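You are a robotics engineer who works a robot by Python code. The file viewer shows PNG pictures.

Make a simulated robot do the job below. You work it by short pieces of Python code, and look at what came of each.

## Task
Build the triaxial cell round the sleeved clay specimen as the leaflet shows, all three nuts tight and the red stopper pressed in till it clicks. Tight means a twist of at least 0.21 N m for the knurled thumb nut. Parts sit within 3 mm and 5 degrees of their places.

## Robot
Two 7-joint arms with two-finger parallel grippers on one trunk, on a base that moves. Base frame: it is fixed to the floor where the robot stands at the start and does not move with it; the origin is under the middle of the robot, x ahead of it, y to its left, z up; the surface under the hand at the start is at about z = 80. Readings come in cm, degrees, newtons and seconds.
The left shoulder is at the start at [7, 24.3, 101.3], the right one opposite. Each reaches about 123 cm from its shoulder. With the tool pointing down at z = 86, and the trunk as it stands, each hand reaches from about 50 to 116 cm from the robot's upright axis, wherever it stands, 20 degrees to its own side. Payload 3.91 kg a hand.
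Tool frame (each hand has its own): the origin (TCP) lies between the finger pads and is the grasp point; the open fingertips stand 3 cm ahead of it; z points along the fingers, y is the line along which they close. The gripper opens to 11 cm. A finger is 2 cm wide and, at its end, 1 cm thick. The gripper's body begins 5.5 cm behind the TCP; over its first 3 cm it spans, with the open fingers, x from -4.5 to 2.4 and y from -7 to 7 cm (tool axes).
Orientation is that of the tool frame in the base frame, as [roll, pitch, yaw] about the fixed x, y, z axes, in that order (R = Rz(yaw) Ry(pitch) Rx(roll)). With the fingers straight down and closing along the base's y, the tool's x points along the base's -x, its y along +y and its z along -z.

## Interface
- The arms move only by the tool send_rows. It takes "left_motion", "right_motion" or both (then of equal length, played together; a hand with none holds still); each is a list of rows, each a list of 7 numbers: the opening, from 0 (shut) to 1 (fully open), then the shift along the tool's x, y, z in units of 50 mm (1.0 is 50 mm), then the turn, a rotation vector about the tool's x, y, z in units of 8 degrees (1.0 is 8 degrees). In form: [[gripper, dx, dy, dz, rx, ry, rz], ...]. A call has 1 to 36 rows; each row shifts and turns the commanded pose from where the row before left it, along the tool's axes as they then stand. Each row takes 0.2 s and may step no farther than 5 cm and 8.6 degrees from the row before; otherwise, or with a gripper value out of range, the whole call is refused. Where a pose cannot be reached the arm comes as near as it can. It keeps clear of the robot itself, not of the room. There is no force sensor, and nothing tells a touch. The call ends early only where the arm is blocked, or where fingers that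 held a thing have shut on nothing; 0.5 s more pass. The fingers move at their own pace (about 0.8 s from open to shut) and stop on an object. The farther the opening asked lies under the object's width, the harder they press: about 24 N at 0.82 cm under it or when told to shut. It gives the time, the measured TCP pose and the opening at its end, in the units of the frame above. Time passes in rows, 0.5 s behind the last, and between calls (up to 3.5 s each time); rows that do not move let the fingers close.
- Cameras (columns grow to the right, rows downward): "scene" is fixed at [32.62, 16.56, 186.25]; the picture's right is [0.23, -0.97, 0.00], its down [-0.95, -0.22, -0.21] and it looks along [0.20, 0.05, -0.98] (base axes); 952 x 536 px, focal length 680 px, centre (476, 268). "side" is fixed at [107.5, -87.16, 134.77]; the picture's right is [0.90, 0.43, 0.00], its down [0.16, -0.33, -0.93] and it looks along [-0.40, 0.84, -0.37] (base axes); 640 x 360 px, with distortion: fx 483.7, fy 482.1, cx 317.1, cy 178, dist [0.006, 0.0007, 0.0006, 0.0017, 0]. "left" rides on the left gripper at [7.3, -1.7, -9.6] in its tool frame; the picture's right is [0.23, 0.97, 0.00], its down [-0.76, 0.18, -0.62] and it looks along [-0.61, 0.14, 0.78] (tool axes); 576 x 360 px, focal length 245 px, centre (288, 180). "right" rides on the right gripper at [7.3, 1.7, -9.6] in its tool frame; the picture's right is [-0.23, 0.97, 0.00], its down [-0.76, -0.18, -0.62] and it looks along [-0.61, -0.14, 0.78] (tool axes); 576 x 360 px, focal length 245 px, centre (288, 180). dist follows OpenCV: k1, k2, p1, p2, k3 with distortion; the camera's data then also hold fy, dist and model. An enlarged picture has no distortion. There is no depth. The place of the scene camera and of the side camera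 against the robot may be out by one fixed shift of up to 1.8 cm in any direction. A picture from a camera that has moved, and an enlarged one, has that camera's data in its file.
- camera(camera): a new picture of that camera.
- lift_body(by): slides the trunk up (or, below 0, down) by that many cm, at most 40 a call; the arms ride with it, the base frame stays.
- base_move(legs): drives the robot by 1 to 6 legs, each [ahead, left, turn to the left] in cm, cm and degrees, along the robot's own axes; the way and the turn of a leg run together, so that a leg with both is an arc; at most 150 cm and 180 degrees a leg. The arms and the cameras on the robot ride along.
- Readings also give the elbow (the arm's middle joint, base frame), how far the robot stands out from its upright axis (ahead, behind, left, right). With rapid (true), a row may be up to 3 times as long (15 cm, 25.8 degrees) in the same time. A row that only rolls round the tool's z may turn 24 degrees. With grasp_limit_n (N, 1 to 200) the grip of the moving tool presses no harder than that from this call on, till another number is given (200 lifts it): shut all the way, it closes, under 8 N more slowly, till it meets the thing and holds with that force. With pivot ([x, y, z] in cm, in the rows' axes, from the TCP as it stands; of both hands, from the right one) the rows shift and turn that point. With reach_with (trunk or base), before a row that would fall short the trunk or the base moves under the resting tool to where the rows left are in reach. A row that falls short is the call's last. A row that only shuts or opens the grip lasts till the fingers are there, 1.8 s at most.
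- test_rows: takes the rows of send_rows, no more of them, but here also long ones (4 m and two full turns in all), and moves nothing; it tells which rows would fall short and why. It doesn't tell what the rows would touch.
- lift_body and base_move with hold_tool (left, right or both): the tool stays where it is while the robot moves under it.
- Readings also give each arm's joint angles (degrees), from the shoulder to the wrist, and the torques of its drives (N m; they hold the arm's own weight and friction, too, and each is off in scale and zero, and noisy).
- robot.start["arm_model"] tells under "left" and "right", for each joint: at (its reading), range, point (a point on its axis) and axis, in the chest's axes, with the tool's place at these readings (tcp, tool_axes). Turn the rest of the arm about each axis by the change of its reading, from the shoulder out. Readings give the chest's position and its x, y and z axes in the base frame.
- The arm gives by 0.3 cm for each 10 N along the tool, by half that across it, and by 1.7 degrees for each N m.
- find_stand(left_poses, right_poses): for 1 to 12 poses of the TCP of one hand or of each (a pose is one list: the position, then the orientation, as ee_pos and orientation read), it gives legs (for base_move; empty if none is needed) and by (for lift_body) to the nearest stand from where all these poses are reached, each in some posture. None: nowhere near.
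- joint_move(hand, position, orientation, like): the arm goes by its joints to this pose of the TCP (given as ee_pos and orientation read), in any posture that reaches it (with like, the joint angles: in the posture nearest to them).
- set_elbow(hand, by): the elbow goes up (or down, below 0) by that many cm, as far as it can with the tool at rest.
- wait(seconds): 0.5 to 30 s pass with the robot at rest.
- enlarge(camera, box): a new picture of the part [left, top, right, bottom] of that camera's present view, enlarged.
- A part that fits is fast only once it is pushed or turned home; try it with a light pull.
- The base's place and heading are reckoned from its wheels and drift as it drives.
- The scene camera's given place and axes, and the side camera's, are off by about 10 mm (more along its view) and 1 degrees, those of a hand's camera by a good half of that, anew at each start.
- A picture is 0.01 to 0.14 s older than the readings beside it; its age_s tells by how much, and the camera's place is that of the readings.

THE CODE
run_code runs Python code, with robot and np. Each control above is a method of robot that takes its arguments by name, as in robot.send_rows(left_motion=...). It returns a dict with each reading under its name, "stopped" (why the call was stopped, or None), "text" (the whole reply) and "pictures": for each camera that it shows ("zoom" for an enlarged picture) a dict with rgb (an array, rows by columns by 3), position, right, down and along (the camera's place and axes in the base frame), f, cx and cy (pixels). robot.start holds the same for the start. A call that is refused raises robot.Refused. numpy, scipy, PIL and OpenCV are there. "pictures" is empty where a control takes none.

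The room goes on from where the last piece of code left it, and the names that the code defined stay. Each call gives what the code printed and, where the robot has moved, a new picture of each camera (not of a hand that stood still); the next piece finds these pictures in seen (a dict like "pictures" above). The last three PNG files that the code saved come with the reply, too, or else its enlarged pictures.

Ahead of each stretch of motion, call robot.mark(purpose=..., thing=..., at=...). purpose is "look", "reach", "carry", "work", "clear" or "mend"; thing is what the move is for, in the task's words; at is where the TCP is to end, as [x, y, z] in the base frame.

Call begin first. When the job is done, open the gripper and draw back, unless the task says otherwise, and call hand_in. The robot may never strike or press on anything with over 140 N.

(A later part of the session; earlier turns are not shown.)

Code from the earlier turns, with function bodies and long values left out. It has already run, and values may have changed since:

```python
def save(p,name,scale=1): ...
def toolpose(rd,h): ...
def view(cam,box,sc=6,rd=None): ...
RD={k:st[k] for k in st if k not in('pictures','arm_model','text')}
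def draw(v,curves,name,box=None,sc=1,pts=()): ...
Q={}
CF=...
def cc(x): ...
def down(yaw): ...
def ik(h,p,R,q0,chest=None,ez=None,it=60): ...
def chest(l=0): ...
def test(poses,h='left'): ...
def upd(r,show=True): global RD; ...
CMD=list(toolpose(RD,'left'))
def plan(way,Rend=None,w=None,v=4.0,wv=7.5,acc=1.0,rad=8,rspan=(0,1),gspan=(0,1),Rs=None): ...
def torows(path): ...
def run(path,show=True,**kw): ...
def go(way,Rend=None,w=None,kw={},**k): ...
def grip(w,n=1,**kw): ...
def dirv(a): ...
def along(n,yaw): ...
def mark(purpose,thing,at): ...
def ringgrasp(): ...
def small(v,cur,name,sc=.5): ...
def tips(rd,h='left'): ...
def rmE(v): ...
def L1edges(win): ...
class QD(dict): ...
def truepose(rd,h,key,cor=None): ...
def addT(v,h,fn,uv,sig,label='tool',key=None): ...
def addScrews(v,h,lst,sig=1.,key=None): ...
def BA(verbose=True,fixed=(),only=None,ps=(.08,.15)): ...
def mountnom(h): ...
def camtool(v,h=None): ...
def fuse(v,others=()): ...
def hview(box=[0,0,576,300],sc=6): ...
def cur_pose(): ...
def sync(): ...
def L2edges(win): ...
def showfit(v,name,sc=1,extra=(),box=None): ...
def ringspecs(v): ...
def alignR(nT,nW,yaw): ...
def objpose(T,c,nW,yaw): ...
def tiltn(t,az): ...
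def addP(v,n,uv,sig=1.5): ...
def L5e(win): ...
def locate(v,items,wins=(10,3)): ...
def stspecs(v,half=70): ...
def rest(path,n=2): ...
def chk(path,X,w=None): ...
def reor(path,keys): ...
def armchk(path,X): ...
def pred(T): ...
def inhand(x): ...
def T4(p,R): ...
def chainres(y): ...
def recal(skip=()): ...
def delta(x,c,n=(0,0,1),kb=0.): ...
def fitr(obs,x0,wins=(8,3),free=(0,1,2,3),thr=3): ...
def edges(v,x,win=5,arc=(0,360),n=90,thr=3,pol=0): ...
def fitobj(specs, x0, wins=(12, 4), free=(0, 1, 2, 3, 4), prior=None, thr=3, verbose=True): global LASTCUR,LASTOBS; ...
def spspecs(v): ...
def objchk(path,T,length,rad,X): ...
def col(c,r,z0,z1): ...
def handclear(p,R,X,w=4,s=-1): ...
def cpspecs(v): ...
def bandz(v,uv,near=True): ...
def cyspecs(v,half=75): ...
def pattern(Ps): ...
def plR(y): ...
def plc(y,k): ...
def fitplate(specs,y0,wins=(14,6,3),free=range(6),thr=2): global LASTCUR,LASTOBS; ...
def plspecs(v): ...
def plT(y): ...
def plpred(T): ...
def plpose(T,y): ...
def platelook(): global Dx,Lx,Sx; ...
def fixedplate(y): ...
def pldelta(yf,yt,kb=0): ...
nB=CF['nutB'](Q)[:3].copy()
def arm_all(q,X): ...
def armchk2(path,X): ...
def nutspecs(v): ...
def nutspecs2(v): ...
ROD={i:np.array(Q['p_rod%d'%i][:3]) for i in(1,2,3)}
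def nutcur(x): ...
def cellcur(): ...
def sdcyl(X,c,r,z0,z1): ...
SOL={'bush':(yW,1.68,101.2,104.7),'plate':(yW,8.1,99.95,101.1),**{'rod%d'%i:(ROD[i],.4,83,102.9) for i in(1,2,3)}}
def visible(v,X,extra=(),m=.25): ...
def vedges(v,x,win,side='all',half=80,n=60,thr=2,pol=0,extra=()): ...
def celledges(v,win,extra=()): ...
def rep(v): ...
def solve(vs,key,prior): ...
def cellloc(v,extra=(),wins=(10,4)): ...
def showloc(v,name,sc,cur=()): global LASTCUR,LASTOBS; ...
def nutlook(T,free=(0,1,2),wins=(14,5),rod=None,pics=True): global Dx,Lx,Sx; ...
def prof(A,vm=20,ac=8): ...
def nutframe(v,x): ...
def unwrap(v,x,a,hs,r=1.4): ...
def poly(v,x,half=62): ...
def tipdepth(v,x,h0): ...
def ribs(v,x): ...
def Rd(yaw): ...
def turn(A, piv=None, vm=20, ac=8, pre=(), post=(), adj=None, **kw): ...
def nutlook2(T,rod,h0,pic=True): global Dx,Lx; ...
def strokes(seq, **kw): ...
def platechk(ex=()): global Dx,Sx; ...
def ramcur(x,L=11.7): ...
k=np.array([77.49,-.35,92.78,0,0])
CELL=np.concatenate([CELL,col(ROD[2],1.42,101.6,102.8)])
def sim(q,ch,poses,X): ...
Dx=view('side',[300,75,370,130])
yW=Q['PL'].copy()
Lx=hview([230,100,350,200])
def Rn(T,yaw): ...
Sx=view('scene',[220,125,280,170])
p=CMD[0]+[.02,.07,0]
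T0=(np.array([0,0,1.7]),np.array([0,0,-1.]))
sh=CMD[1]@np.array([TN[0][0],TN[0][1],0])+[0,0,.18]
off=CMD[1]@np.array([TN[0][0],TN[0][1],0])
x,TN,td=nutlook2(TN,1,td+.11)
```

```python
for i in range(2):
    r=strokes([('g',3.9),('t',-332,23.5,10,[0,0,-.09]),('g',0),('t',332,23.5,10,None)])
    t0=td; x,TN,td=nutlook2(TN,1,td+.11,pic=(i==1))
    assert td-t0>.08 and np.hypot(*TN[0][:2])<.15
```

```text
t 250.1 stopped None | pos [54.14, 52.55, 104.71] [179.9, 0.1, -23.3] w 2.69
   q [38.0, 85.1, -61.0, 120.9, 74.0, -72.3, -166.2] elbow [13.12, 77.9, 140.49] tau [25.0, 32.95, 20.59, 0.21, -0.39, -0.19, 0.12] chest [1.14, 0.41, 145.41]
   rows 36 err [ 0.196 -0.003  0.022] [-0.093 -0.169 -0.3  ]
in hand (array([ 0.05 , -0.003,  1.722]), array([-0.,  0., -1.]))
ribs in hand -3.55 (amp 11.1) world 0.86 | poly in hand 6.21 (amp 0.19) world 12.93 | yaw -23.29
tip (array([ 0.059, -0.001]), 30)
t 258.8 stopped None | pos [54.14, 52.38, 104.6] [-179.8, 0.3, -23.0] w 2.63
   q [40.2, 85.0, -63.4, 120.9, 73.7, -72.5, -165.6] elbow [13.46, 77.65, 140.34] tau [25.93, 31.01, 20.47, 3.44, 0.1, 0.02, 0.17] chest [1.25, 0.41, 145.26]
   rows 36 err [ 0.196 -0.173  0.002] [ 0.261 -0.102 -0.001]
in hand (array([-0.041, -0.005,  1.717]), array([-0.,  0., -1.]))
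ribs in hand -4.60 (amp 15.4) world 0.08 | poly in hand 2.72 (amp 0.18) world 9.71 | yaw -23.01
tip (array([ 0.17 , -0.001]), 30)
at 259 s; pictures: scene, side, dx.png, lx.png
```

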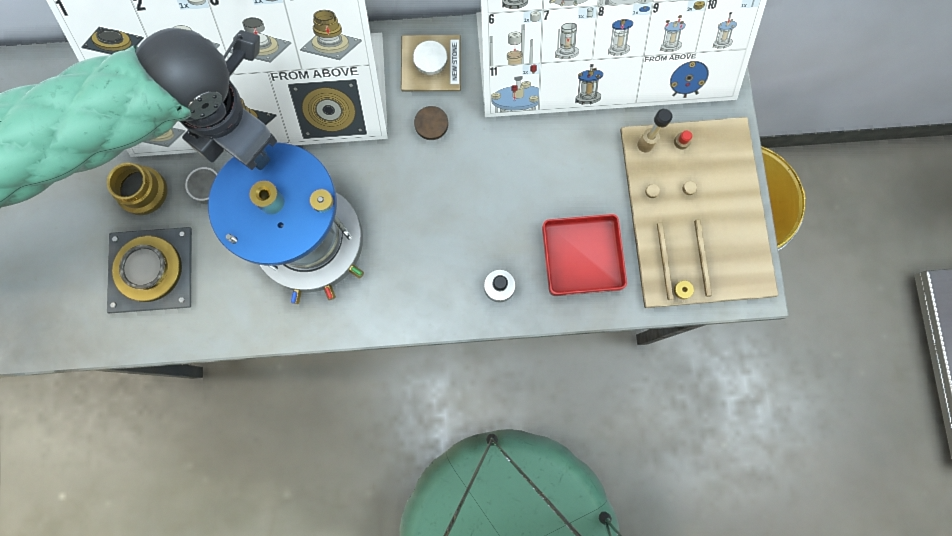

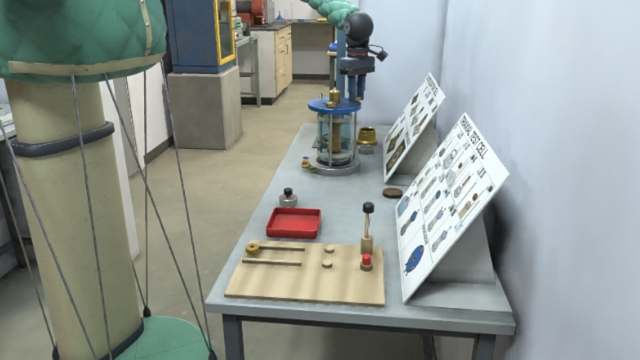

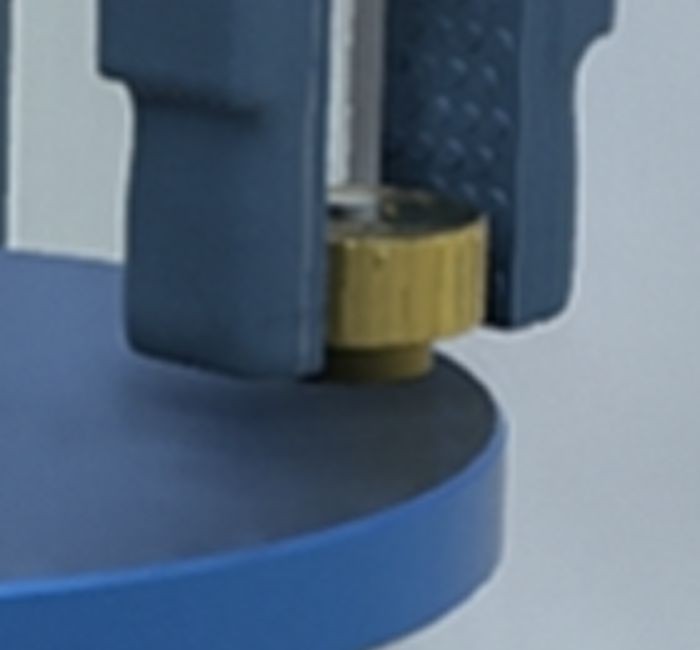

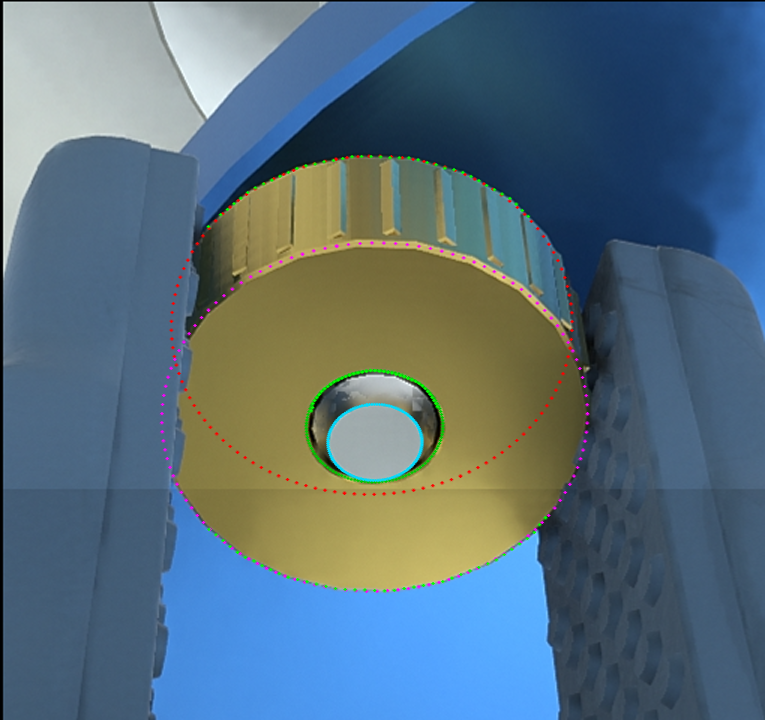

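```python
r=strokes([('g',3.9),('t',-332,23.5,10,[0,0,-.1]),('g',0),('t',232,23.5,9,None)])
x,TN,td=nutlook2(TN,1,td+.08,pic=False)
r=strokes([('t',[5,9,9,8,6,5,3,2,1.5,1,1],0,0,None)])
x,TN,td=nutlook2(TN,1,td+.01)
```

```text
t 266.4 stopped None | pos [54.1, 52.36, 104.65] [-180.0, 0.2, 76.9] w 2.55
   q [37.7, 85.0, -60.7, 120.8, 74.0, -72.3, -65.8] elbow [13.43, 77.91, 139.99] tau [23.68, 29.91, 17.76, 2.32, 0.13, 0.31, 0.06] chest [1.13, 0.43, 145.03]
   rows 32 err [ 0.156 -0.193  0.152] [-0.235 -0.255 -0.099]
in hand (array([0.027, 0.003, 1.857]), array([ 0.,  0., -1.]))
ribs in hand 0.91 (amp 12.1) world 8.69 | poly in hand 7.02 (amp 0.21) world 9.03 | yaw 77.01
tip (array([0.254, 0.003]), 30)
t 268.7 stopped None | pos [54.08, 52.46, 104.56] [-180.0, 0.2, 27.0] w 2.69
   q [37.6, 85.0, -60.6, 120.9, 74.0, -72.5, -115.8] elbow [13.43, 77.91, 139.99] tau [22.86, 30.32, 17.09, 3.09, 0.16, 0.01, 0.11] chest [1.17, 0.44, 145.03]
   rows 11 err [ 0.136 -0.093  0.062] [-0.129 -0.122  0.501]
in hand (array([ 0.035, -0.006,  1.854]), array([ 0.,  0., -1.]))
ribs in hand 4.57 (amp 10.2) world 3.93 | poly in hand -6.11 (amp 0.16) world 5.95 | yaw 27.06
tip (array([0.26 , 0.003]), 29)
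at 269 s; pictures: scene, left, side, dx.png, lx.png
```

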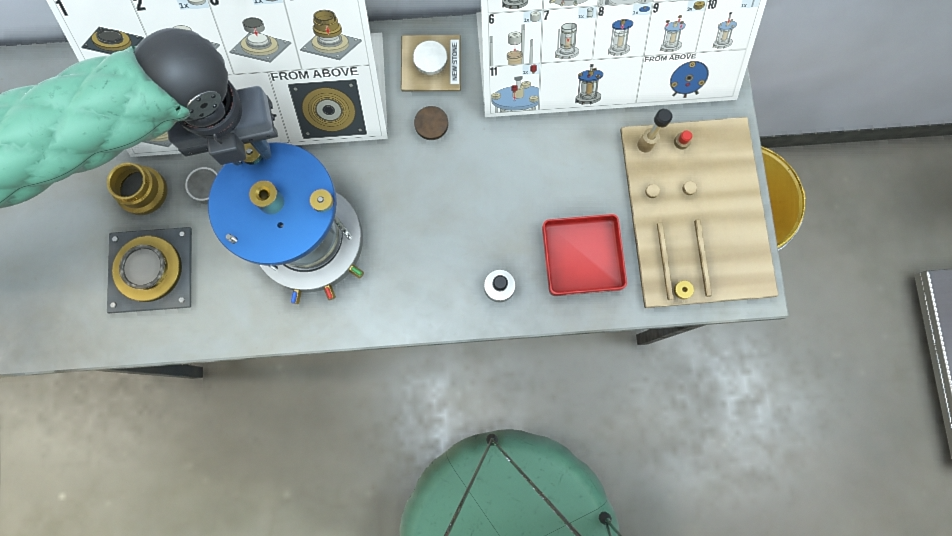

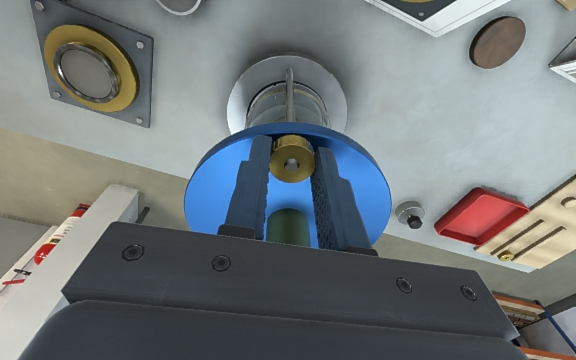

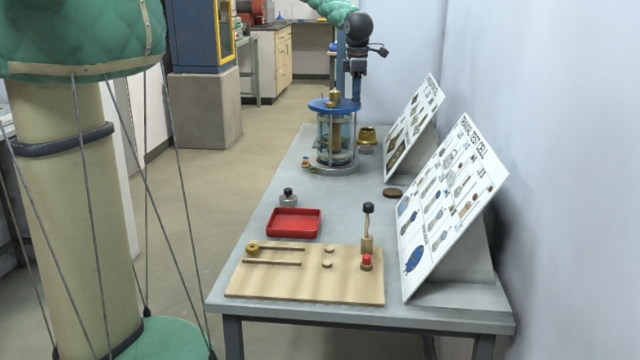

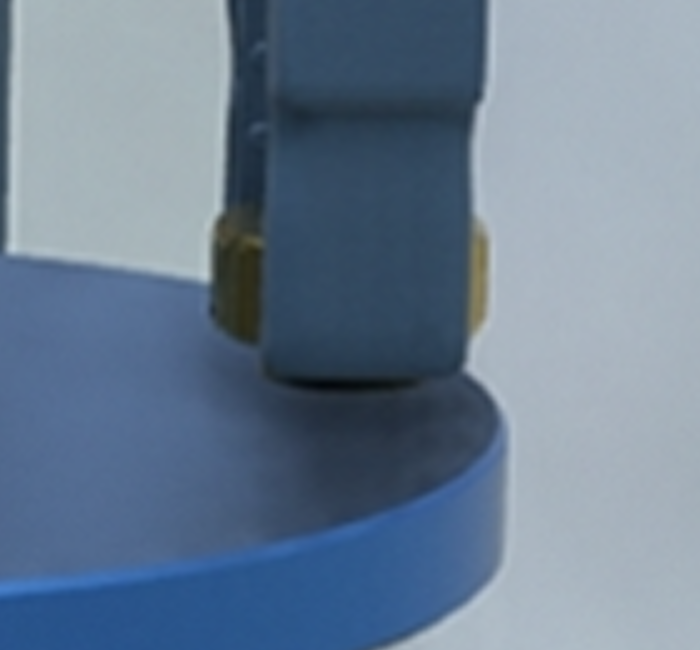

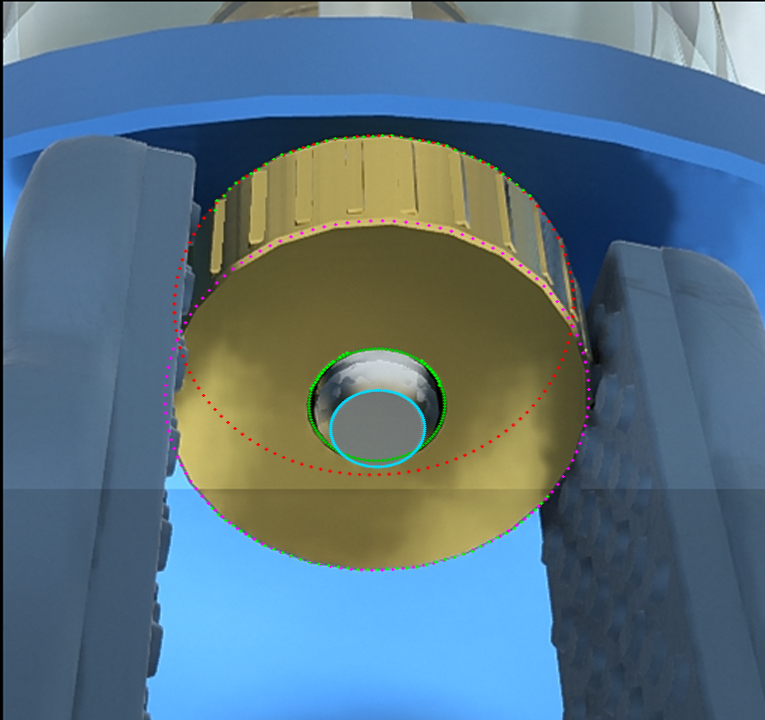

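```python
print(robot.camera(camera='left').keys()); print(robot.test_rows(left_motion=[[0,0,0,0,0,0,0]]).keys())
for i in range(4):
    r=robot.wait(seconds=.5); print(r['time_s'],r['left_orientation'],r['left_joint angles'][-1],r['left_joint torques'],r['left_width'])
upd(r,False)
```

```text
dict_keys(['stopped', 'text', 'taken', 'pictures'])
dict_keys(['stopped', 'text', 'every row is in reach', 'pictures'])
269.2 [-179.9, 0.2, 26.8] -116.0 [22.52, 29.59, 17.88, 3.05, 0.23, -0.21, -0.1] 2.69
269.7 [-180.0, 0.2, 26.6] -116.2 [23.71, 30.06, 18.69, 1.72, 0.09, 0.71, -0.09] 2.69
270.2 [-180.0, 0.2, 26.6] -116.3 [24.24, 30.96, 19.09, 2.01, -0.31, 0.54, 0.13] 2.69
270.8 [-180.0, 0.2, 26.5] -116.3 [24.27, 29.63, 18.52, 2.05, -0.22, 0.2, 0.06] 2.69
at 271 s; pictures: scene, side
```

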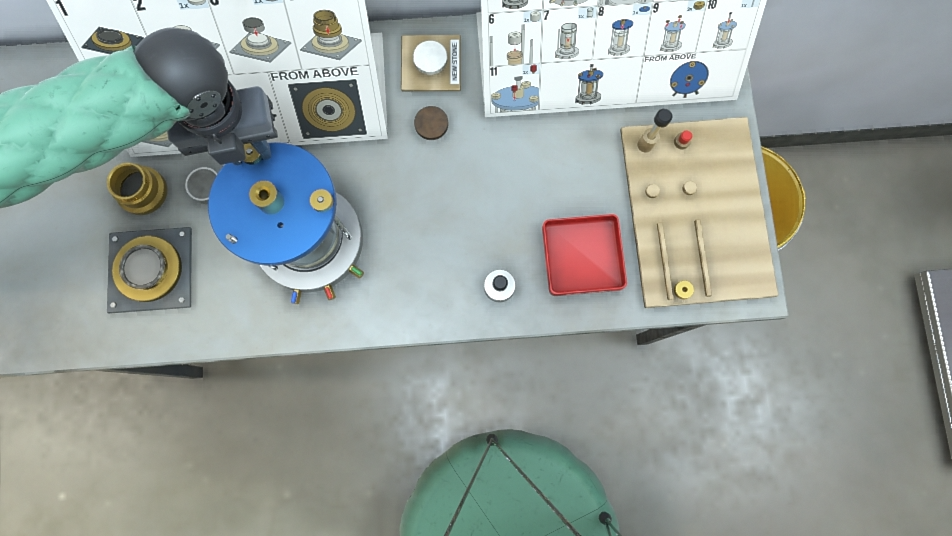

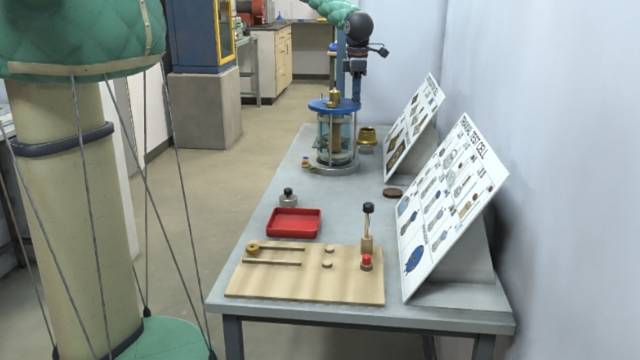

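```python
SOL['nut1']=(ROD[1],1.45,101.2,102.8); SOL['nut2']=(ROD[2],1.45,101.2,102.8)
CELL=np.concatenate([CELL,col(ROD[1],1.42,101.6,102.8)])
RAIL=np.concatenate([np.c_[np.linspace(a,b,60),np.full(60,81.35)] for a,b in(((53.5,-9.06),(64.4,-5.3)),((55.5,-15),(66.8,-11)))])
mark('clear','knurled thumb nut',CMD[0]+[0,0,4])
grip(4.2)
x,TN,td=nutlook2(TN,1,td,pic=False)
g=nB+[-.18,0,1.68]
path=plan([CMD[0]+[0,0,6],[60,27,109],g+[0,0,9],g],Rd(109),rad=[3,14,6],rspan=(.1,.85))
print(chk(path,CELL),chk(path,RAIL),armchk2(path,CELL),len(path))
assert chk(path,RAIL)[0]>.5 and chk(path,CELL)[0]>.4 and armchk2(path,CELL)[0]>4
mark('reach','knurled thumb nut',g)
run(rest(path,2))
Lx=hview([230,100,350,200])
x=fitobj(nutspecs(Lx),np.r_[nB,0,0],wins=(20,6),free=(0,1,2)); TN=inhand(x); showfit(Lx,'lx.png'); print('b',cur_pose()[0]-CMD[0])
```

```text
t 271.6 stopped None | pos [54.1, 52.47, 104.57] [179.9, 0.1, 26.3] w 4.2
   q [37.5, 85.1, -60.6, 120.9, 74.0, -72.3, -116.5] elbow [13.1, 78.11, 140.24] tau [22.11, 31.56, 17.82, 2.03, 0.12, 0.2, 0.21] chest [1.17, 0.42, 145.04]
   rows 1 err [ 0.156 -0.083  0.072] [-0.175 -0.255 -0.199]
in hand (array([ 0.009, -0.01 ,  1.84 ]), array([ 0.,  0., -1.]))
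ribs in hand 5.27 (amp 10.5) world 3.93 | poly in hand -5.09 (amp 0.18) world 6.26 | yaw 26.35
tip (array([0.255, 0.   ]), 28)
(0.46, 'fing') (0.66, 'fing') (np.float64(-1.7), array([ 34.,  16., -72., 101.,  37., -96.,   2.]), array([ 39.,  36., 101.])) 24
Traceback (most recent call last):
  File "code113", line 10, in <module>
    assert chk(path,RAIL)[0]>.5 and chk(path,CELL)[0]>.4 and armchk2(path,CELL)[0]>4
           ^^^^^^^^^^^^^^^^^^^^^^^^^^^^^^^^^^^^^^^^^^^^^^^^^^^^^^^^^^^^^^^^^^^^^^^^^
AssertionError
at 272 s; pictures: scene, left, side, 1743_zoom.png, 1744_zoom.png
```

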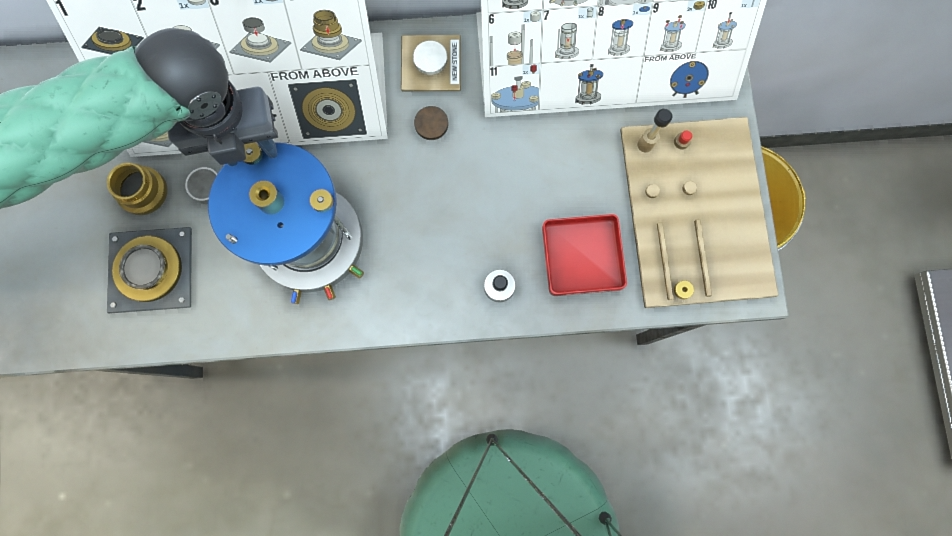

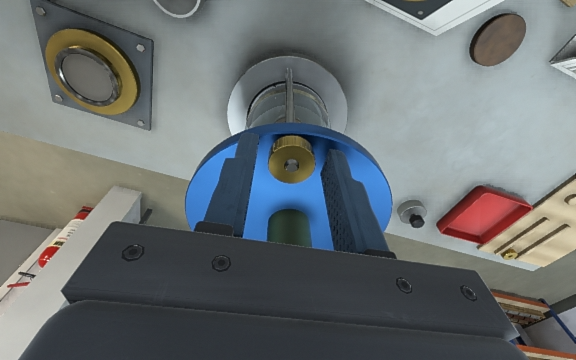

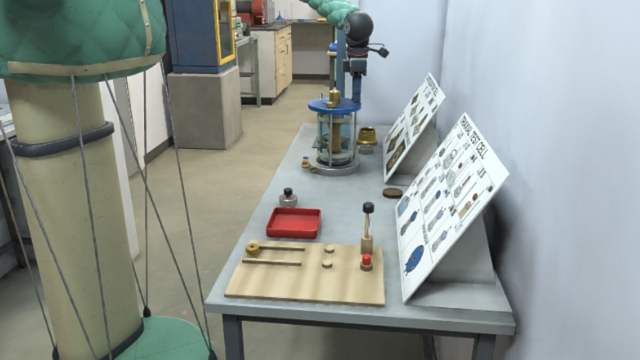

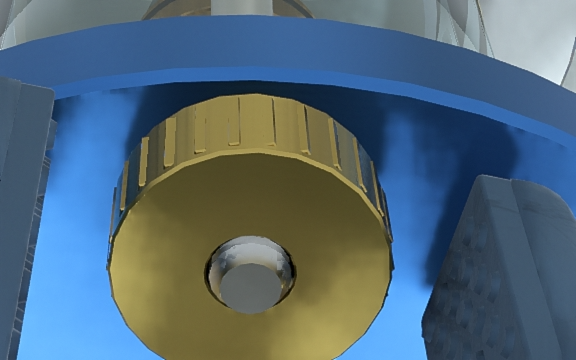

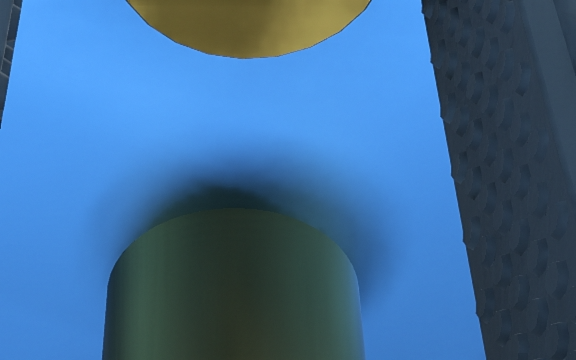

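```python
def poly_path(pts,yaws,n=12):
    out=[]
    for a,b,ya_,yb in zip(pts[:-1],pts[1:],yaws[:-1],yaws[1:]):
        for t in np.linspace(0,1,n)[1:]: out.append((np.array(a,float)*(1-t)+np.array(b,float)*t,down(ya_*(1-t)+yb*t),0))
    return out
back=poly_path([g,g+[0,0,14],[58,22,110],ROD[3]+[0,0,7],ROD[3]+[0,0,2]],[109,109,180,250,250])
toram=poly_path([ROD[3]+[0,0,2],ROD[3]+[0,0,7],[58,27,110],k[:3]+[0,0,9],k[:3]+[0,0,1]],[60,60,100,120,120])
for de in(2,3,4,5,6,7):
    ch=chest(); q,el,e=ik('left',CMD[0],CMD[1],RD['left_joint angles'],ch)
    for t in np.linspace(0,de,12): q,el2,e=ik('left',CMD[0],CMD[1],q,ch,ez=el[2]+t)
    a=sim(q,ch,path,CELL); b=sim(a[3],ch,back,CELL); c=sim(b[3],ch,toram,CELL)
    print(de,np.round(q),'nutB',a[:3],'\n     rod3',b[:3],'ram',c[0],c[2])
```

```text
2 [  71.   86.  -95.  121.   76.  -70. -116.] nutB (4.2, array([ 54.,  18., -96., 101.,  53., -81.,  17.]), array([ 50.,  38., 113.])) 
     rod3 (4.6, array([ 42.,  96., -74., 133.,  71., -64., 112.]), array([  8.,  79., 147.])) ram 14.8 [ 54.   5. 166.]
3 [  88.   86. -113.  121.   76.  -69. -115.] nutB (11.9, array([  64.,   16., -107.,  101.,   59.,  -73.,   23.]), array([ 55.,  36., 120.])) 
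     rod3 (12.5, array([ 65.,  96., -95., 133.,  70., -67., 111.]), array([  6.,  79., 145.])) ram 14.8 [ 54.   5. 166.]
4 [ 101.   85. -127.  121.   77.  -68. -115.] nutB (15.4, array([  70.,   14., -116.,  101.,   64.,  -66.,   27.]), array([ 58.,  34., 125.])) 
     rod3 (15.4, array([  80.,   96., -110.,  133.,   70.,  -68.,  111.]), array([  6.,  79., 144.])) ram 14.8 [ 54.   5. 166.]
5 [ 111.   84. -138.  121.   77.  -66. -115.] nutB (15.4, array([  75.,   11., -121.,  101.,   66.,  -61.,   29.]), array([ 60.,  32., 129.])) 
     rod3 (15.4, array([  91.,   97., -119.,  133.,   70.,  -70.,  110.]), array([  5.,  79., 142.])) ram 14.8 [ 54.   5. 166.]
6 [ 118.   83. -146.  121.   78.  -65. -114.] nutB (15.4, array([  78.,   10., -124.,  101.,   68.,  -58.,   31.]), array([ 60.,  31., 131.])) 
     rod3 (15.4, array([  98.,   97., -126.,  133.,   69.,  -71.,  110.]), array([  5.,  79., 142.])) ram 14.8 [ 54.   5. 166.]
7 [ 125.   83. -147.  122.   78.  -64. -114.] nutB (15.4, array([  78.,   10., -125.,  101.,   68.,  -58.,   31.]), array([ 61.,  31., 131.])) 
     rod3 (15.4, array([  99.,   98., -127.,  133.,   69.,  -71.,  110.]), array([  5.,  79., 141.])) ram 14.8 [ 54.   5. 166.]
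at 272 s; pictures: none, as the robot has not moved
```

```python
mark('clear','knurled thumb nut',CMD[0]+[0,0,5])
go([CMD[0]+[0,0,5]],acc=1.2)
r=robot.set_elbow(hand='left',by=3.5); upd(r); print(r['text'][:200]); print(toolpose(RD,'left')[0]-CMD[0])
path=plan([[60,27,110],g+[0,0,9],g],Rd(109),rad=[14,6],rspan=(0,.85))
print(chk(path,CELL),chk(path,RAIL),armchk2(path,CELL),len(path))
```

```text
t 273.0 stopped None | pos [54.32, 52.55, 109.64] [179.9, 0.0, 26.3] w 4.2
   q [39.7, 87.1, -57.9, 122.9, 77.6, -75.9, -117.0] elbow [12.34, 78.0, 141.95] tau [21.56, 29.79, 17.56, 0.96, 0.02, 0.09, 0.28] chest [1.15, 0.42, 145.03]
   rows 5 err [ 0.376 -0.003  0.142] [-0.13  -0.344 -0.199]
t 276.2 stopped None | pos [54.31, 52.54, 109.61] [179.9, 0.1, 26.3] w 4.2
   q [90.6, 87.2, -110.7, 122.8, 78.5, -73.0, -116.4] elbow [13.16, 78.09, 144.55] tau [22.0, -1.09, 19.4, 2.21, 0.04, 0.1, 0.11] chest [1.24, 0.39, 145.6]
time_s: 276.2
left_ee_pos: [54.31, 52.54, 109.61]
left_orientation: [179.9, 0.1, 26.3]
left_width: 4.2
left_joint angles: [90.6, 87.2, -110.7, 122.8, 78.5, -73.0, -116.4]
left_joint torques: [22.0, -1
[ 0.366 -0.013  0.112]
(3.17, 'fing') (0.66, 'fing') (np.float64(12.3), array([  63.,   16., -108.,  101.,   59.,  -72.,   23.]), array([ 55.,  36., 120.])) 23
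at 276 s; pictures: scene, left, side
```

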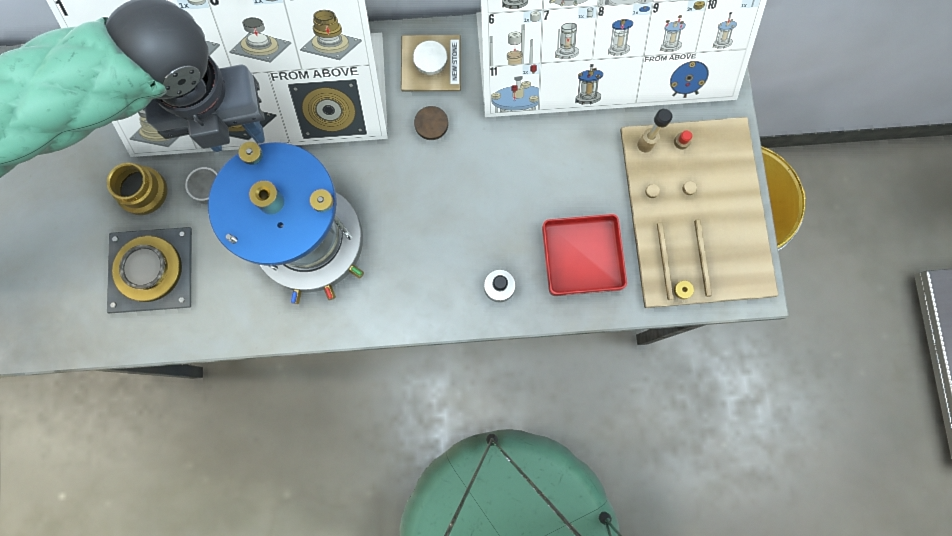

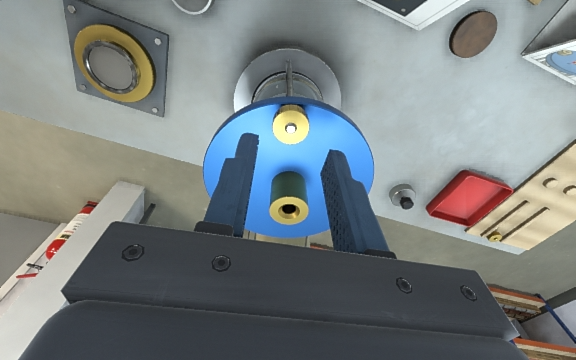

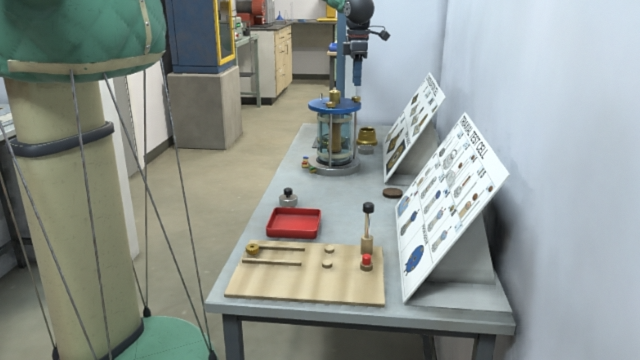

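```python
def plupdate(v=None):
    global Dx,Sx,yW
    Dx=view('side',[300,75,370,130]); Sx=view('scene',[190,125,350,280]); vs=[Sx,Dx]
    for it in range(2):
        if v is not None and it: cellloc(v,wins=(12,4)); vs=[Sx,Dx,v]
        celledges(Sx,4-it); celledges(Dx,4-it); solve(vs,'PL',[.3,.3,.3,.01,.01,1]); print(Q['PL'])
    print(rep(Sx),rep(Dx)); rmE(Sx); rmE(Dx); yW=Q['PL'].copy()
plupdate(); save(Dx,'dx.png',2.5)
g=nB+[-.33,0,1.68]
path=plan([[60,27,110],g+[0,0,9],g],Rd(109),4.7,rad=[14,6],rspan=(0,.85))
assert chk(path,RAIL)[0]>.5 and chk(path,CELL)[0]>.4 and armchk2(path,CELL)[0]>4
mark('reach','knurled thumb nut',g)
run(rest(path,2))
Lx=hview([230,100,350,200])
x=fitobj(nutspecs(Lx),np.r_[nB,0,0],wins=(20,6),free=(0,1,2)); TN=inhand(x); showfit(Lx,'lx.png'); print('b',cur_pose()[0]-CMD[0])
```

```text
[ 48.818  48.21  101.245   0.002   0.     37.949]
[ 48.818  48.211 101.241   0.002   0.001  37.942]
[('Pvent', 24, 0.3, 0.3), ('Pbush', 24, -0.1, 0.3), ('Ph3', 10, 0.0, 0.0), ('rod1', 16, -0.0, 0.3), ('rod2', 16, 0.1, 0.2), ('rod3', 16, -0.1, 0.3), ('Primo', 40, -0.3, 0.3), ('Pbot', 29, -0.7, 0.7)] [('Pvent', 16, -0.4, 0.5), ('Primo', 28, 1.1, 1.1), ('Pbot', 29, -0.3, 0.5)]
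t 282.0 stopped None | pos [54.93, -10.84, 84.34] [-179.9, 0.0, 108.8] w 4.72
   q [63.1, 16.8, -107.3, 101.1, 57.9, -72.7, 22.2] elbow [53.42, 36.47, 120.6] tau [44.95, -2.12, 17.05, 6.04, -0.13, -0.03, 0.15] chest [1.53, -0.24, 145.42]
   rows 25 err [-0.019 -0.091  0.09 ] [-0.073 -0.205 -0.2  ]
fit [ 55.195 -10.724  82.564   0.      0.   ] [('left', 40, -0.0, 0.2), ('left', 40, -0.1, 0.3), ('left', 40, 0.1, 0.3)]
in hand (array([0.058, 0.235, 1.76 ]), array([ 0.001, -0.002, -1.   ]))
b [ 0.046 -0.106  0.074]
at 282 s; pictures: scene, right, left, side, dx.png, lx.png
```

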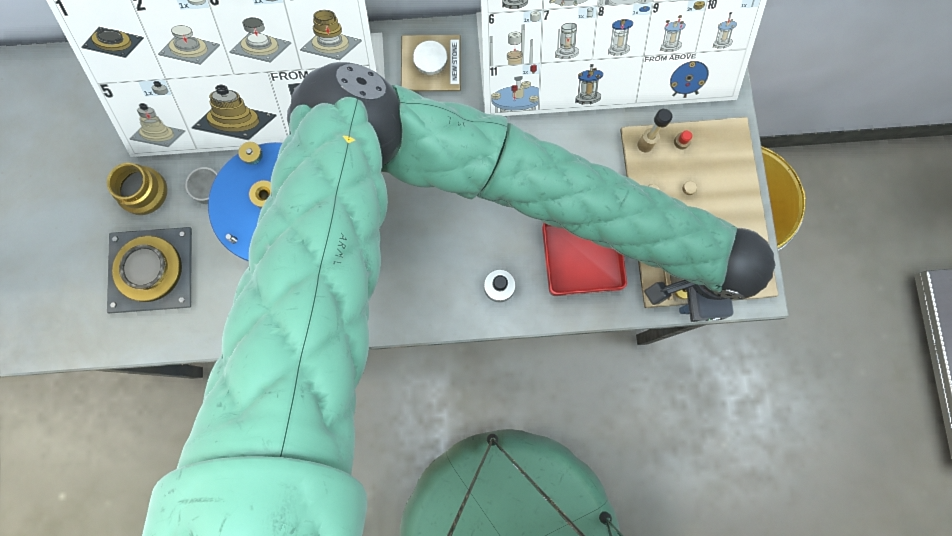

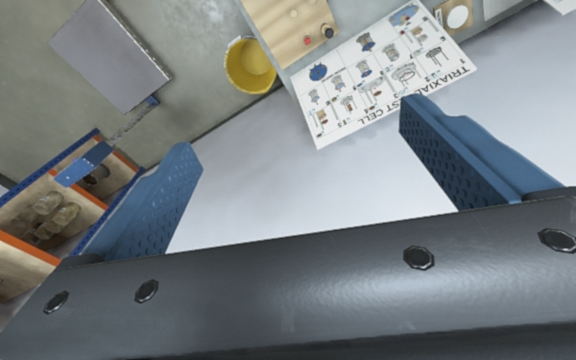

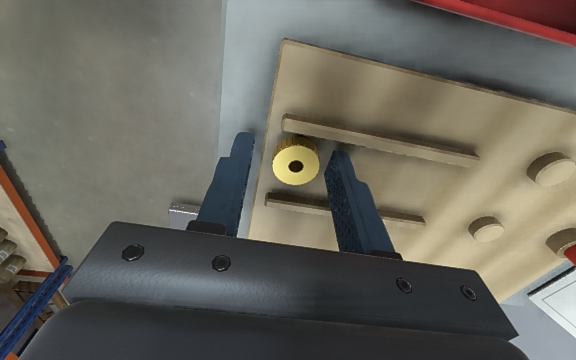

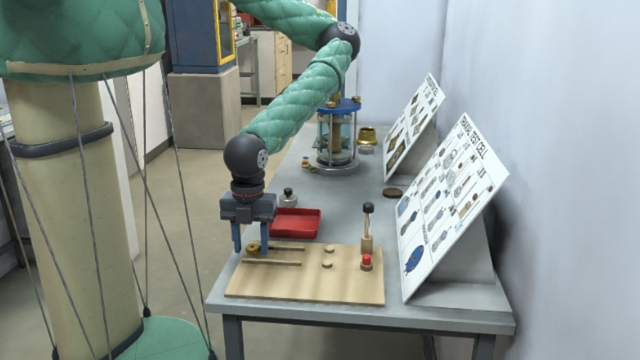

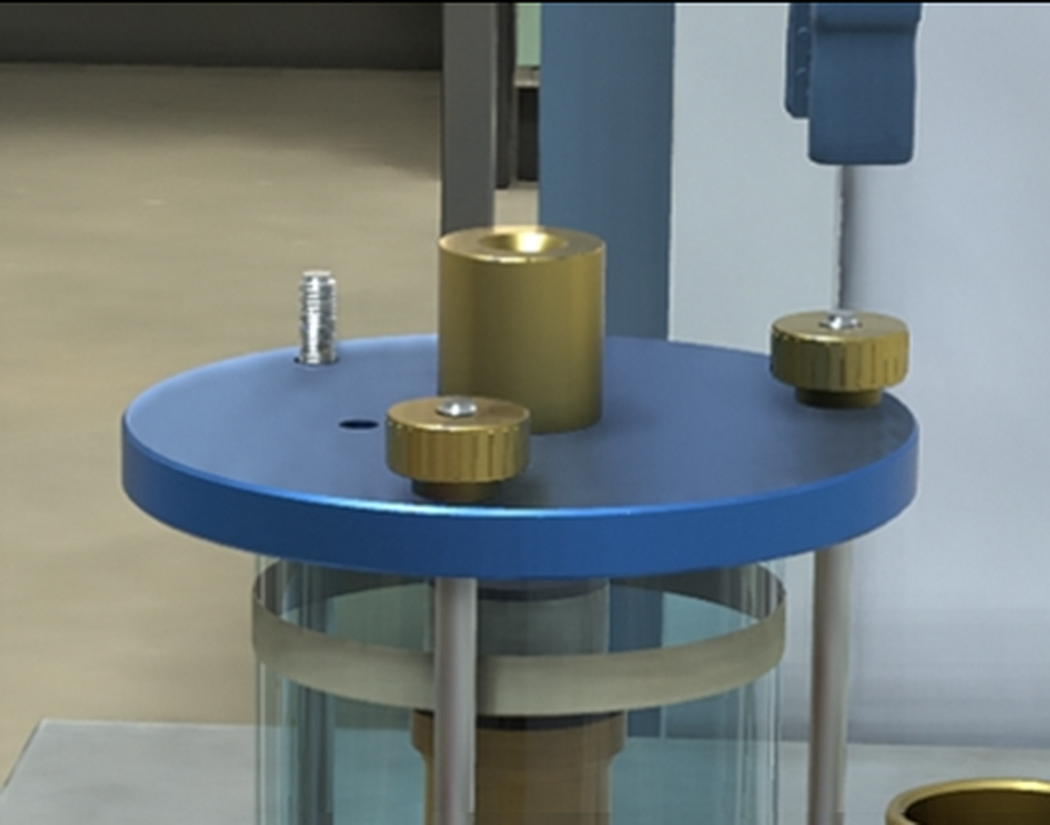

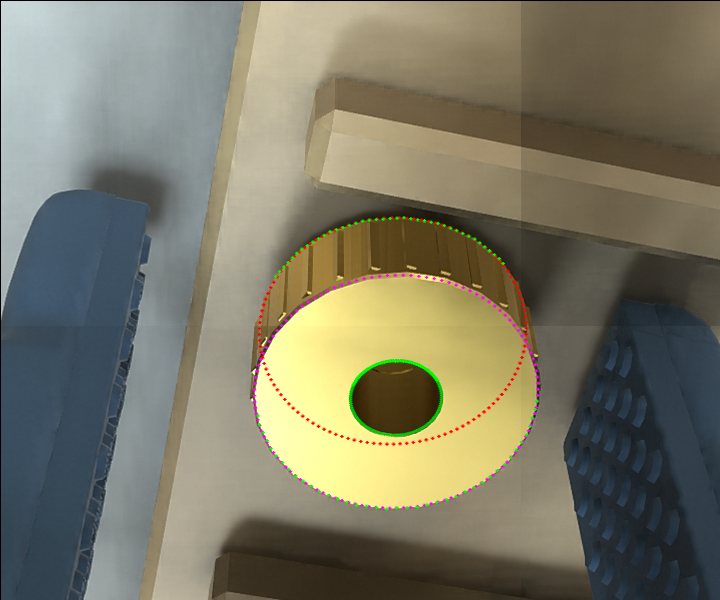

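```python
p=CMD[0]+CMD[1]@np.array([.05,.24,0])
run([(p,CMD[1],3.7/11),(p,CMD[1],0.)])
Lx=hview([230,100,350,200])
x=fitobj(nutspecs2(Lx),np.r_[nB,0,0],wins=(20,6),free=(0,1,2)); TN=inhand(x)
assert 2.4<RD['left_width']<2.8 and abs(TN[0][0])<.3
R=Rn(TN,250); p=ROD[3]+[-.12,.05,1.9]-R@TN[0]
path=plan([CMD[0]+[0,0,14],[57,22,111],p+[0,0,5.5],p],R,wv=8,rad=[9,13,3.5],rspan=(.07,.93))
print(chk(path[:-3],CELL),chk(path,RAIL),armchk2(path,CELL),len(path),objchk(path[:-4],TN,.3,1.4,CELL))
assert armchk2(path,CELL)[0]>4 and chk(path[:-3],CELL)[0]>1.2
mark('carry','knurled thumb nut',p-[0,0,1.7])
run(rest(path,2))
x,TN=nutlook(TN,rod=3)
x5=fitobj(nutspecs2(Lx),x,wins=(5,3)); inhand(x5)
Sx=view('scene',[200,210,260,255]); draw(Sx,nutcur(x)+[cc(CF['rod3'](Q))],'sx.png',sc=2.5)
```

```text
t 282.8 stopped None | pos [55.21, -10.68, 84.34] [-179.9, -0.3, 108.8] w 2.69
   q [63.2, 16.9, -107.3, 101.0, 58.1, -72.7, 21.9] elbow [53.67, 36.43, 120.79] tau [44.67, -2.75, 16.81, 6.27, 0.0, 0.08, 0.13] chest [1.54, -0.24, 145.41]
   rows 2 err [ 0.05  -0.056  0.091] [ 0.211 -0.108 -0.2  ]
fit [ 55.294 -10.836  82.582   0.      0.   ] [('left', 40, -0.0, 0.2), ('left', 40, -0.0, 0.3), ('left', 40, 0.0, 0.3)]
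in hand (array([-0.123, -0.002,  1.698]), array([ 0.005, -0.002, -1.   ]))
(4.51, 'fing') (0.64, 'fing') (np.float64(12.1), array([ 62.,  97., -91., 134.,  72., -67., 110.]), array([  6.,  78., 146.])) 25 4.6
t 289.0 stopped None | pos [42.67, 51.2, 106.63] [-180.0, 0.0, -110.3] w 2.69
   q [61.9, 96.0, -91.0, 133.6, 70.7, -67.3, 111.3] elbow [5.29, 78.49, 146.37] tau [15.48, 18.46, 15.81, 1.6, 0.12, 0.14, 0.1] chest [0.97, 0.46, 145.47]
   rows 27 err [ 0.045 -0.132  0.024] [ 0.272 -0.224 -0.301]
fit [ 42.72   51.359 104.981   0.     -0.007] [('left', 40, 0.3, 0.3), ('left', 40, 0.0, 0.4), ('left', 40, -0.2, 0.3)]
in hand (array([-0.124, -0.002,  1.699]), array([ 0.005, -0.002, -1.   ]))
loc [ 0.07  -0.101  0.023 -0.12  -0.018  0.01 ] [('Pvent', 24, 1.0, 1.0), ('Pbush', 17, -0.3, 0.4), ('Ph3', 8, 0.2, 0.5), ('Primo', 12, 0.1, 0.4), ('basetop', 4, 0.5, 0.5)]
nut [ 42.79   51.255 105.004   0.     -0.005] b [ 0.12  -0.192  0.098] off rod [ 0.009 -0.134  1.997]
fit [ 42.79   51.257 104.999  -0.002  -0.008] [('left', 40, 0.0, 0.2), ('left', 40, 0.0, 0.3), ('left', 40, 0.0, 0.3)]
in hand (array([-0.125, -0.001,  1.704]), array([ 0.009, -0.001, -1.   ]))
at 289 s; pictures: scene, right, left, side, lx.png, dx.png, sx.png
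```

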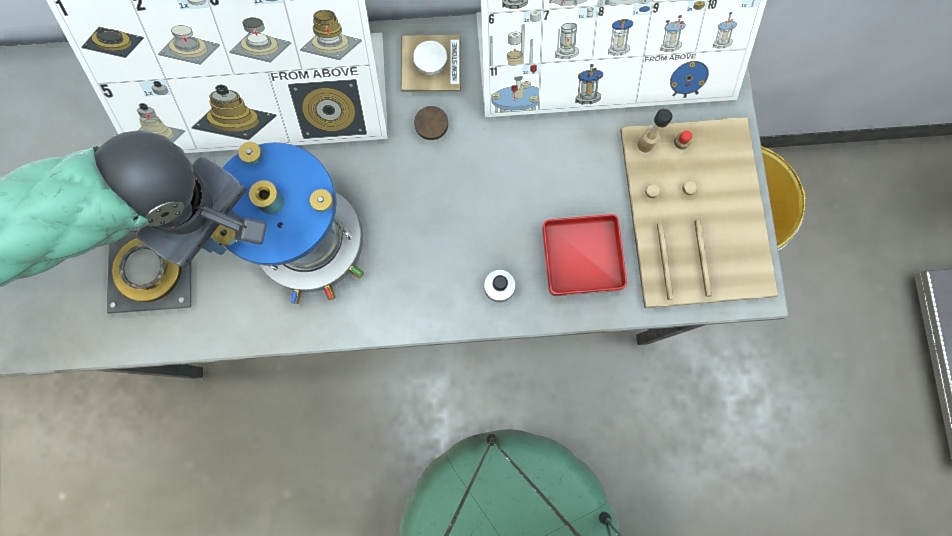

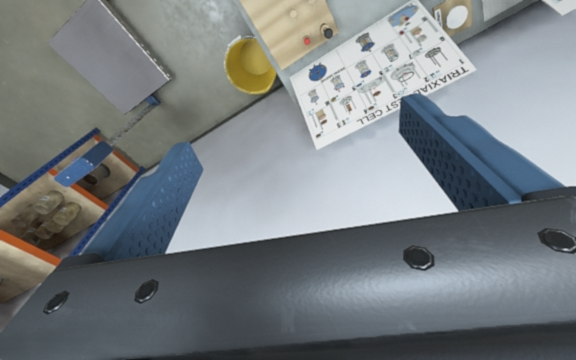

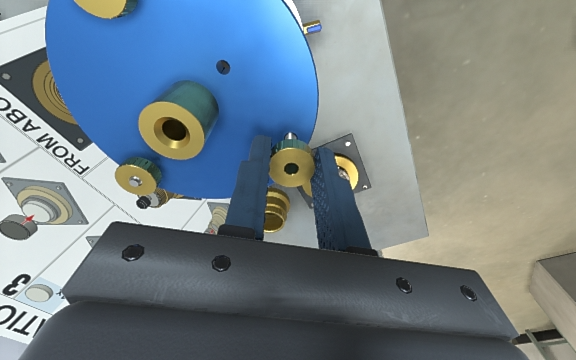

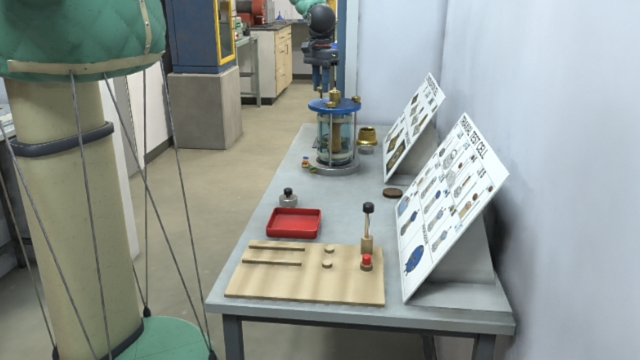

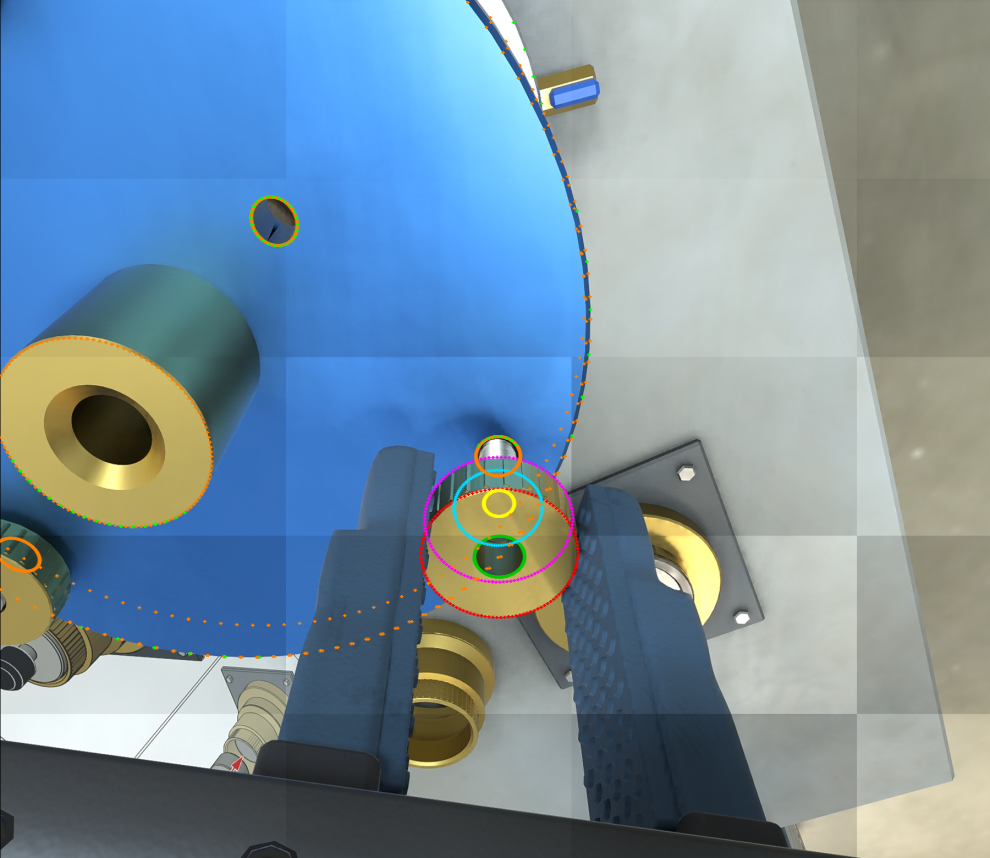

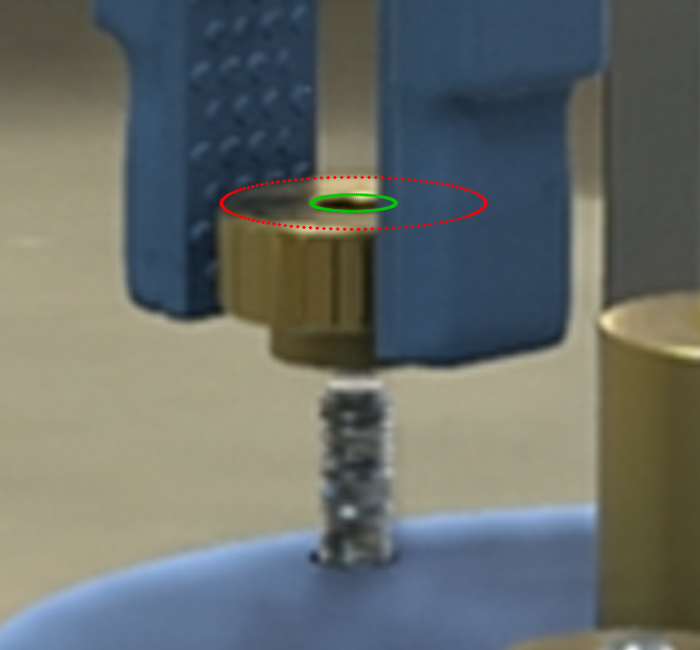

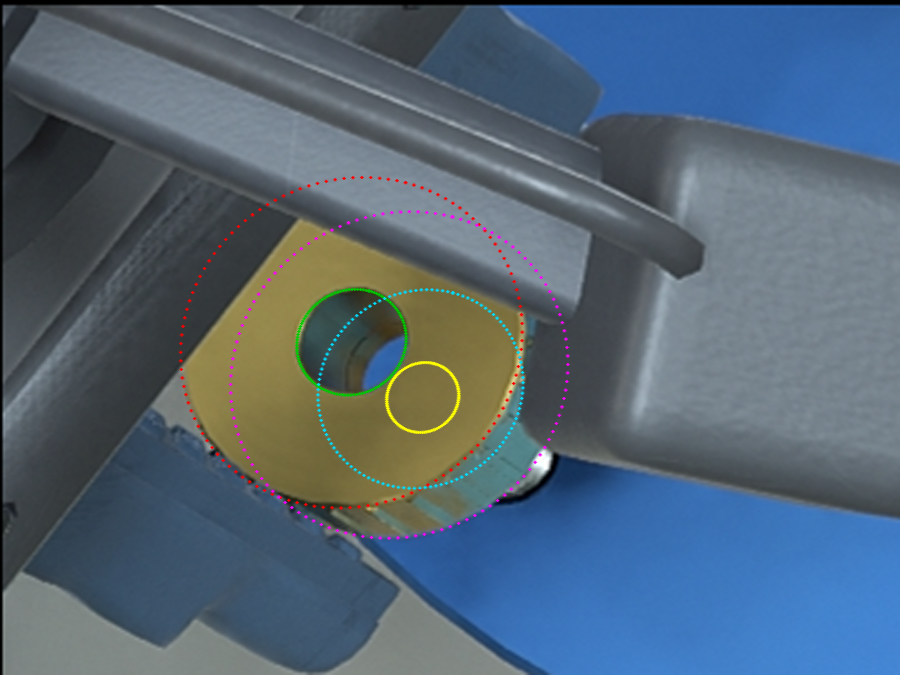

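```python
p=CMD[0]+[-.015,.125,0]
run([(p+[0,0,-dz],CMD[1],0.) for dz in(.05,.18,.38,.62,.9)])
x,TN=nutlook(TN,rod=3,pics=False)
assert x[2]-103<1.22
d=x[2]-103.26+.2
p=CMD[0]-np.r_[(x[:2]-ROD[3][:2])*.7,0]
run([(p+[0,0,-dz*d],CMD[1],0.) for dz in(.26,.57,.83,1)])
x,TN,td=nutlook2(TN,3,-.25,pic=False); print('b',cur_pose()[0]-CMD[0])
assert -.33<td<-.15
mark('work','knurled thumb nut',CMD[0])
r=turn(277,TN[0],vm=22,ac=8)
x,TN,td=nutlook2(TN,3,td+.09)
```

```text
t 290.2 stopped None | pos [42.68, 51.35, 105.8] [-180.0, -0.1, -110.3] w 2.69
   q [61.3, 95.7, -91.4, 133.0, 70.2, -66.3, 111.2] elbow [5.52, 78.33, 146.32] tau [15.5, 18.63, 15.04, 1.2, -0.23, -0.07, 0.13] chest [0.98, 0.45, 145.47]
   rows 5 err [ 0.07  -0.107  0.094] [ 0.178 -0.19  -0.301]
fit [ 42.769  51.441 104.16    0.001  -0.004] [('left', 40, 0.1, 0.2), ('left', 40, 0.0, 0.3), ('left', 39, -0.1, 0.4)]
in hand (array([-0.12 , -0.003,  1.693]), array([ 0.005, -0.002, -1.   ]))
loc [ 0.035 -0.019  0.008 -0.111  0.071 -0.005] [('Pvent', 24, 1.2, 1.2), ('Pbush', 14, -0.3, 0.3), ('Primo', 12, 0.0, 0.3)]
nut [ 42.802  51.418 104.168   0.002  -0.002] b [ 0.151 -0.145  0.155] off rod [0.02  0.029 1.16 ]
t 291.2 stopped None | pos [42.7, 51.34, 104.95] [-180.0, -0.1, -110.3] w 2.69
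   q [60.6, 95.1, -91.7, 132.4, 69.5, -65.5, 111.4] elbow [6.14, 78.69, 146.16] tau [12.56, 16.63, 12.44, -0.3, -0.33, 0.15, 0.17] chest [1.0, 0.3, 145.45]
   rows 4 err [ 0.104 -0.097  0.352] [ 0.178 -0.19  -0.301]
in hand (array([-0.085,  0.   ,  1.716]), array([ 0.005, -0.002, -1.   ]))
ribs in hand 6.37 (amp 4.3) world 6.89 | poly in hand -6.28 (amp 0.22) world 3.47 | yaw -110.25
tip (array([-0.24 ,  0.001]), 30)
b [ 0.121 -0.084  0.381]
t 294.6 stopped None | pos [42.85, 51.4, 104.82] [179.8, 0.0, -27.0] w 2.69
   q [52.7, 95.1, -84.0, 132.4, 69.9, -65.0, -165.2] elbow [6.48, 78.35, 146.2] tau [14.61, 20.87, 14.88, 1.04, -0.17, 0.3, 0.3] chest [1.02, 0.31, 145.26]
   rows 15 err [ 0.15  -0.078  0.223] [ 0.094 -0.133 -0.001]
in hand (array([-0.081,  0.004,  1.661]), array([ 0.005, -0.002, -1.   ]))
ribs in hand 6.42 (amp 32.5) world 7.09 | poly in hand 7.07 (amp 0.22) world 10.05 | yaw -27.02
tip (array([-0.15 ,  0.004]), 30)
at 295 s; pictures: scene, left, side, dx.png, lx.png
```

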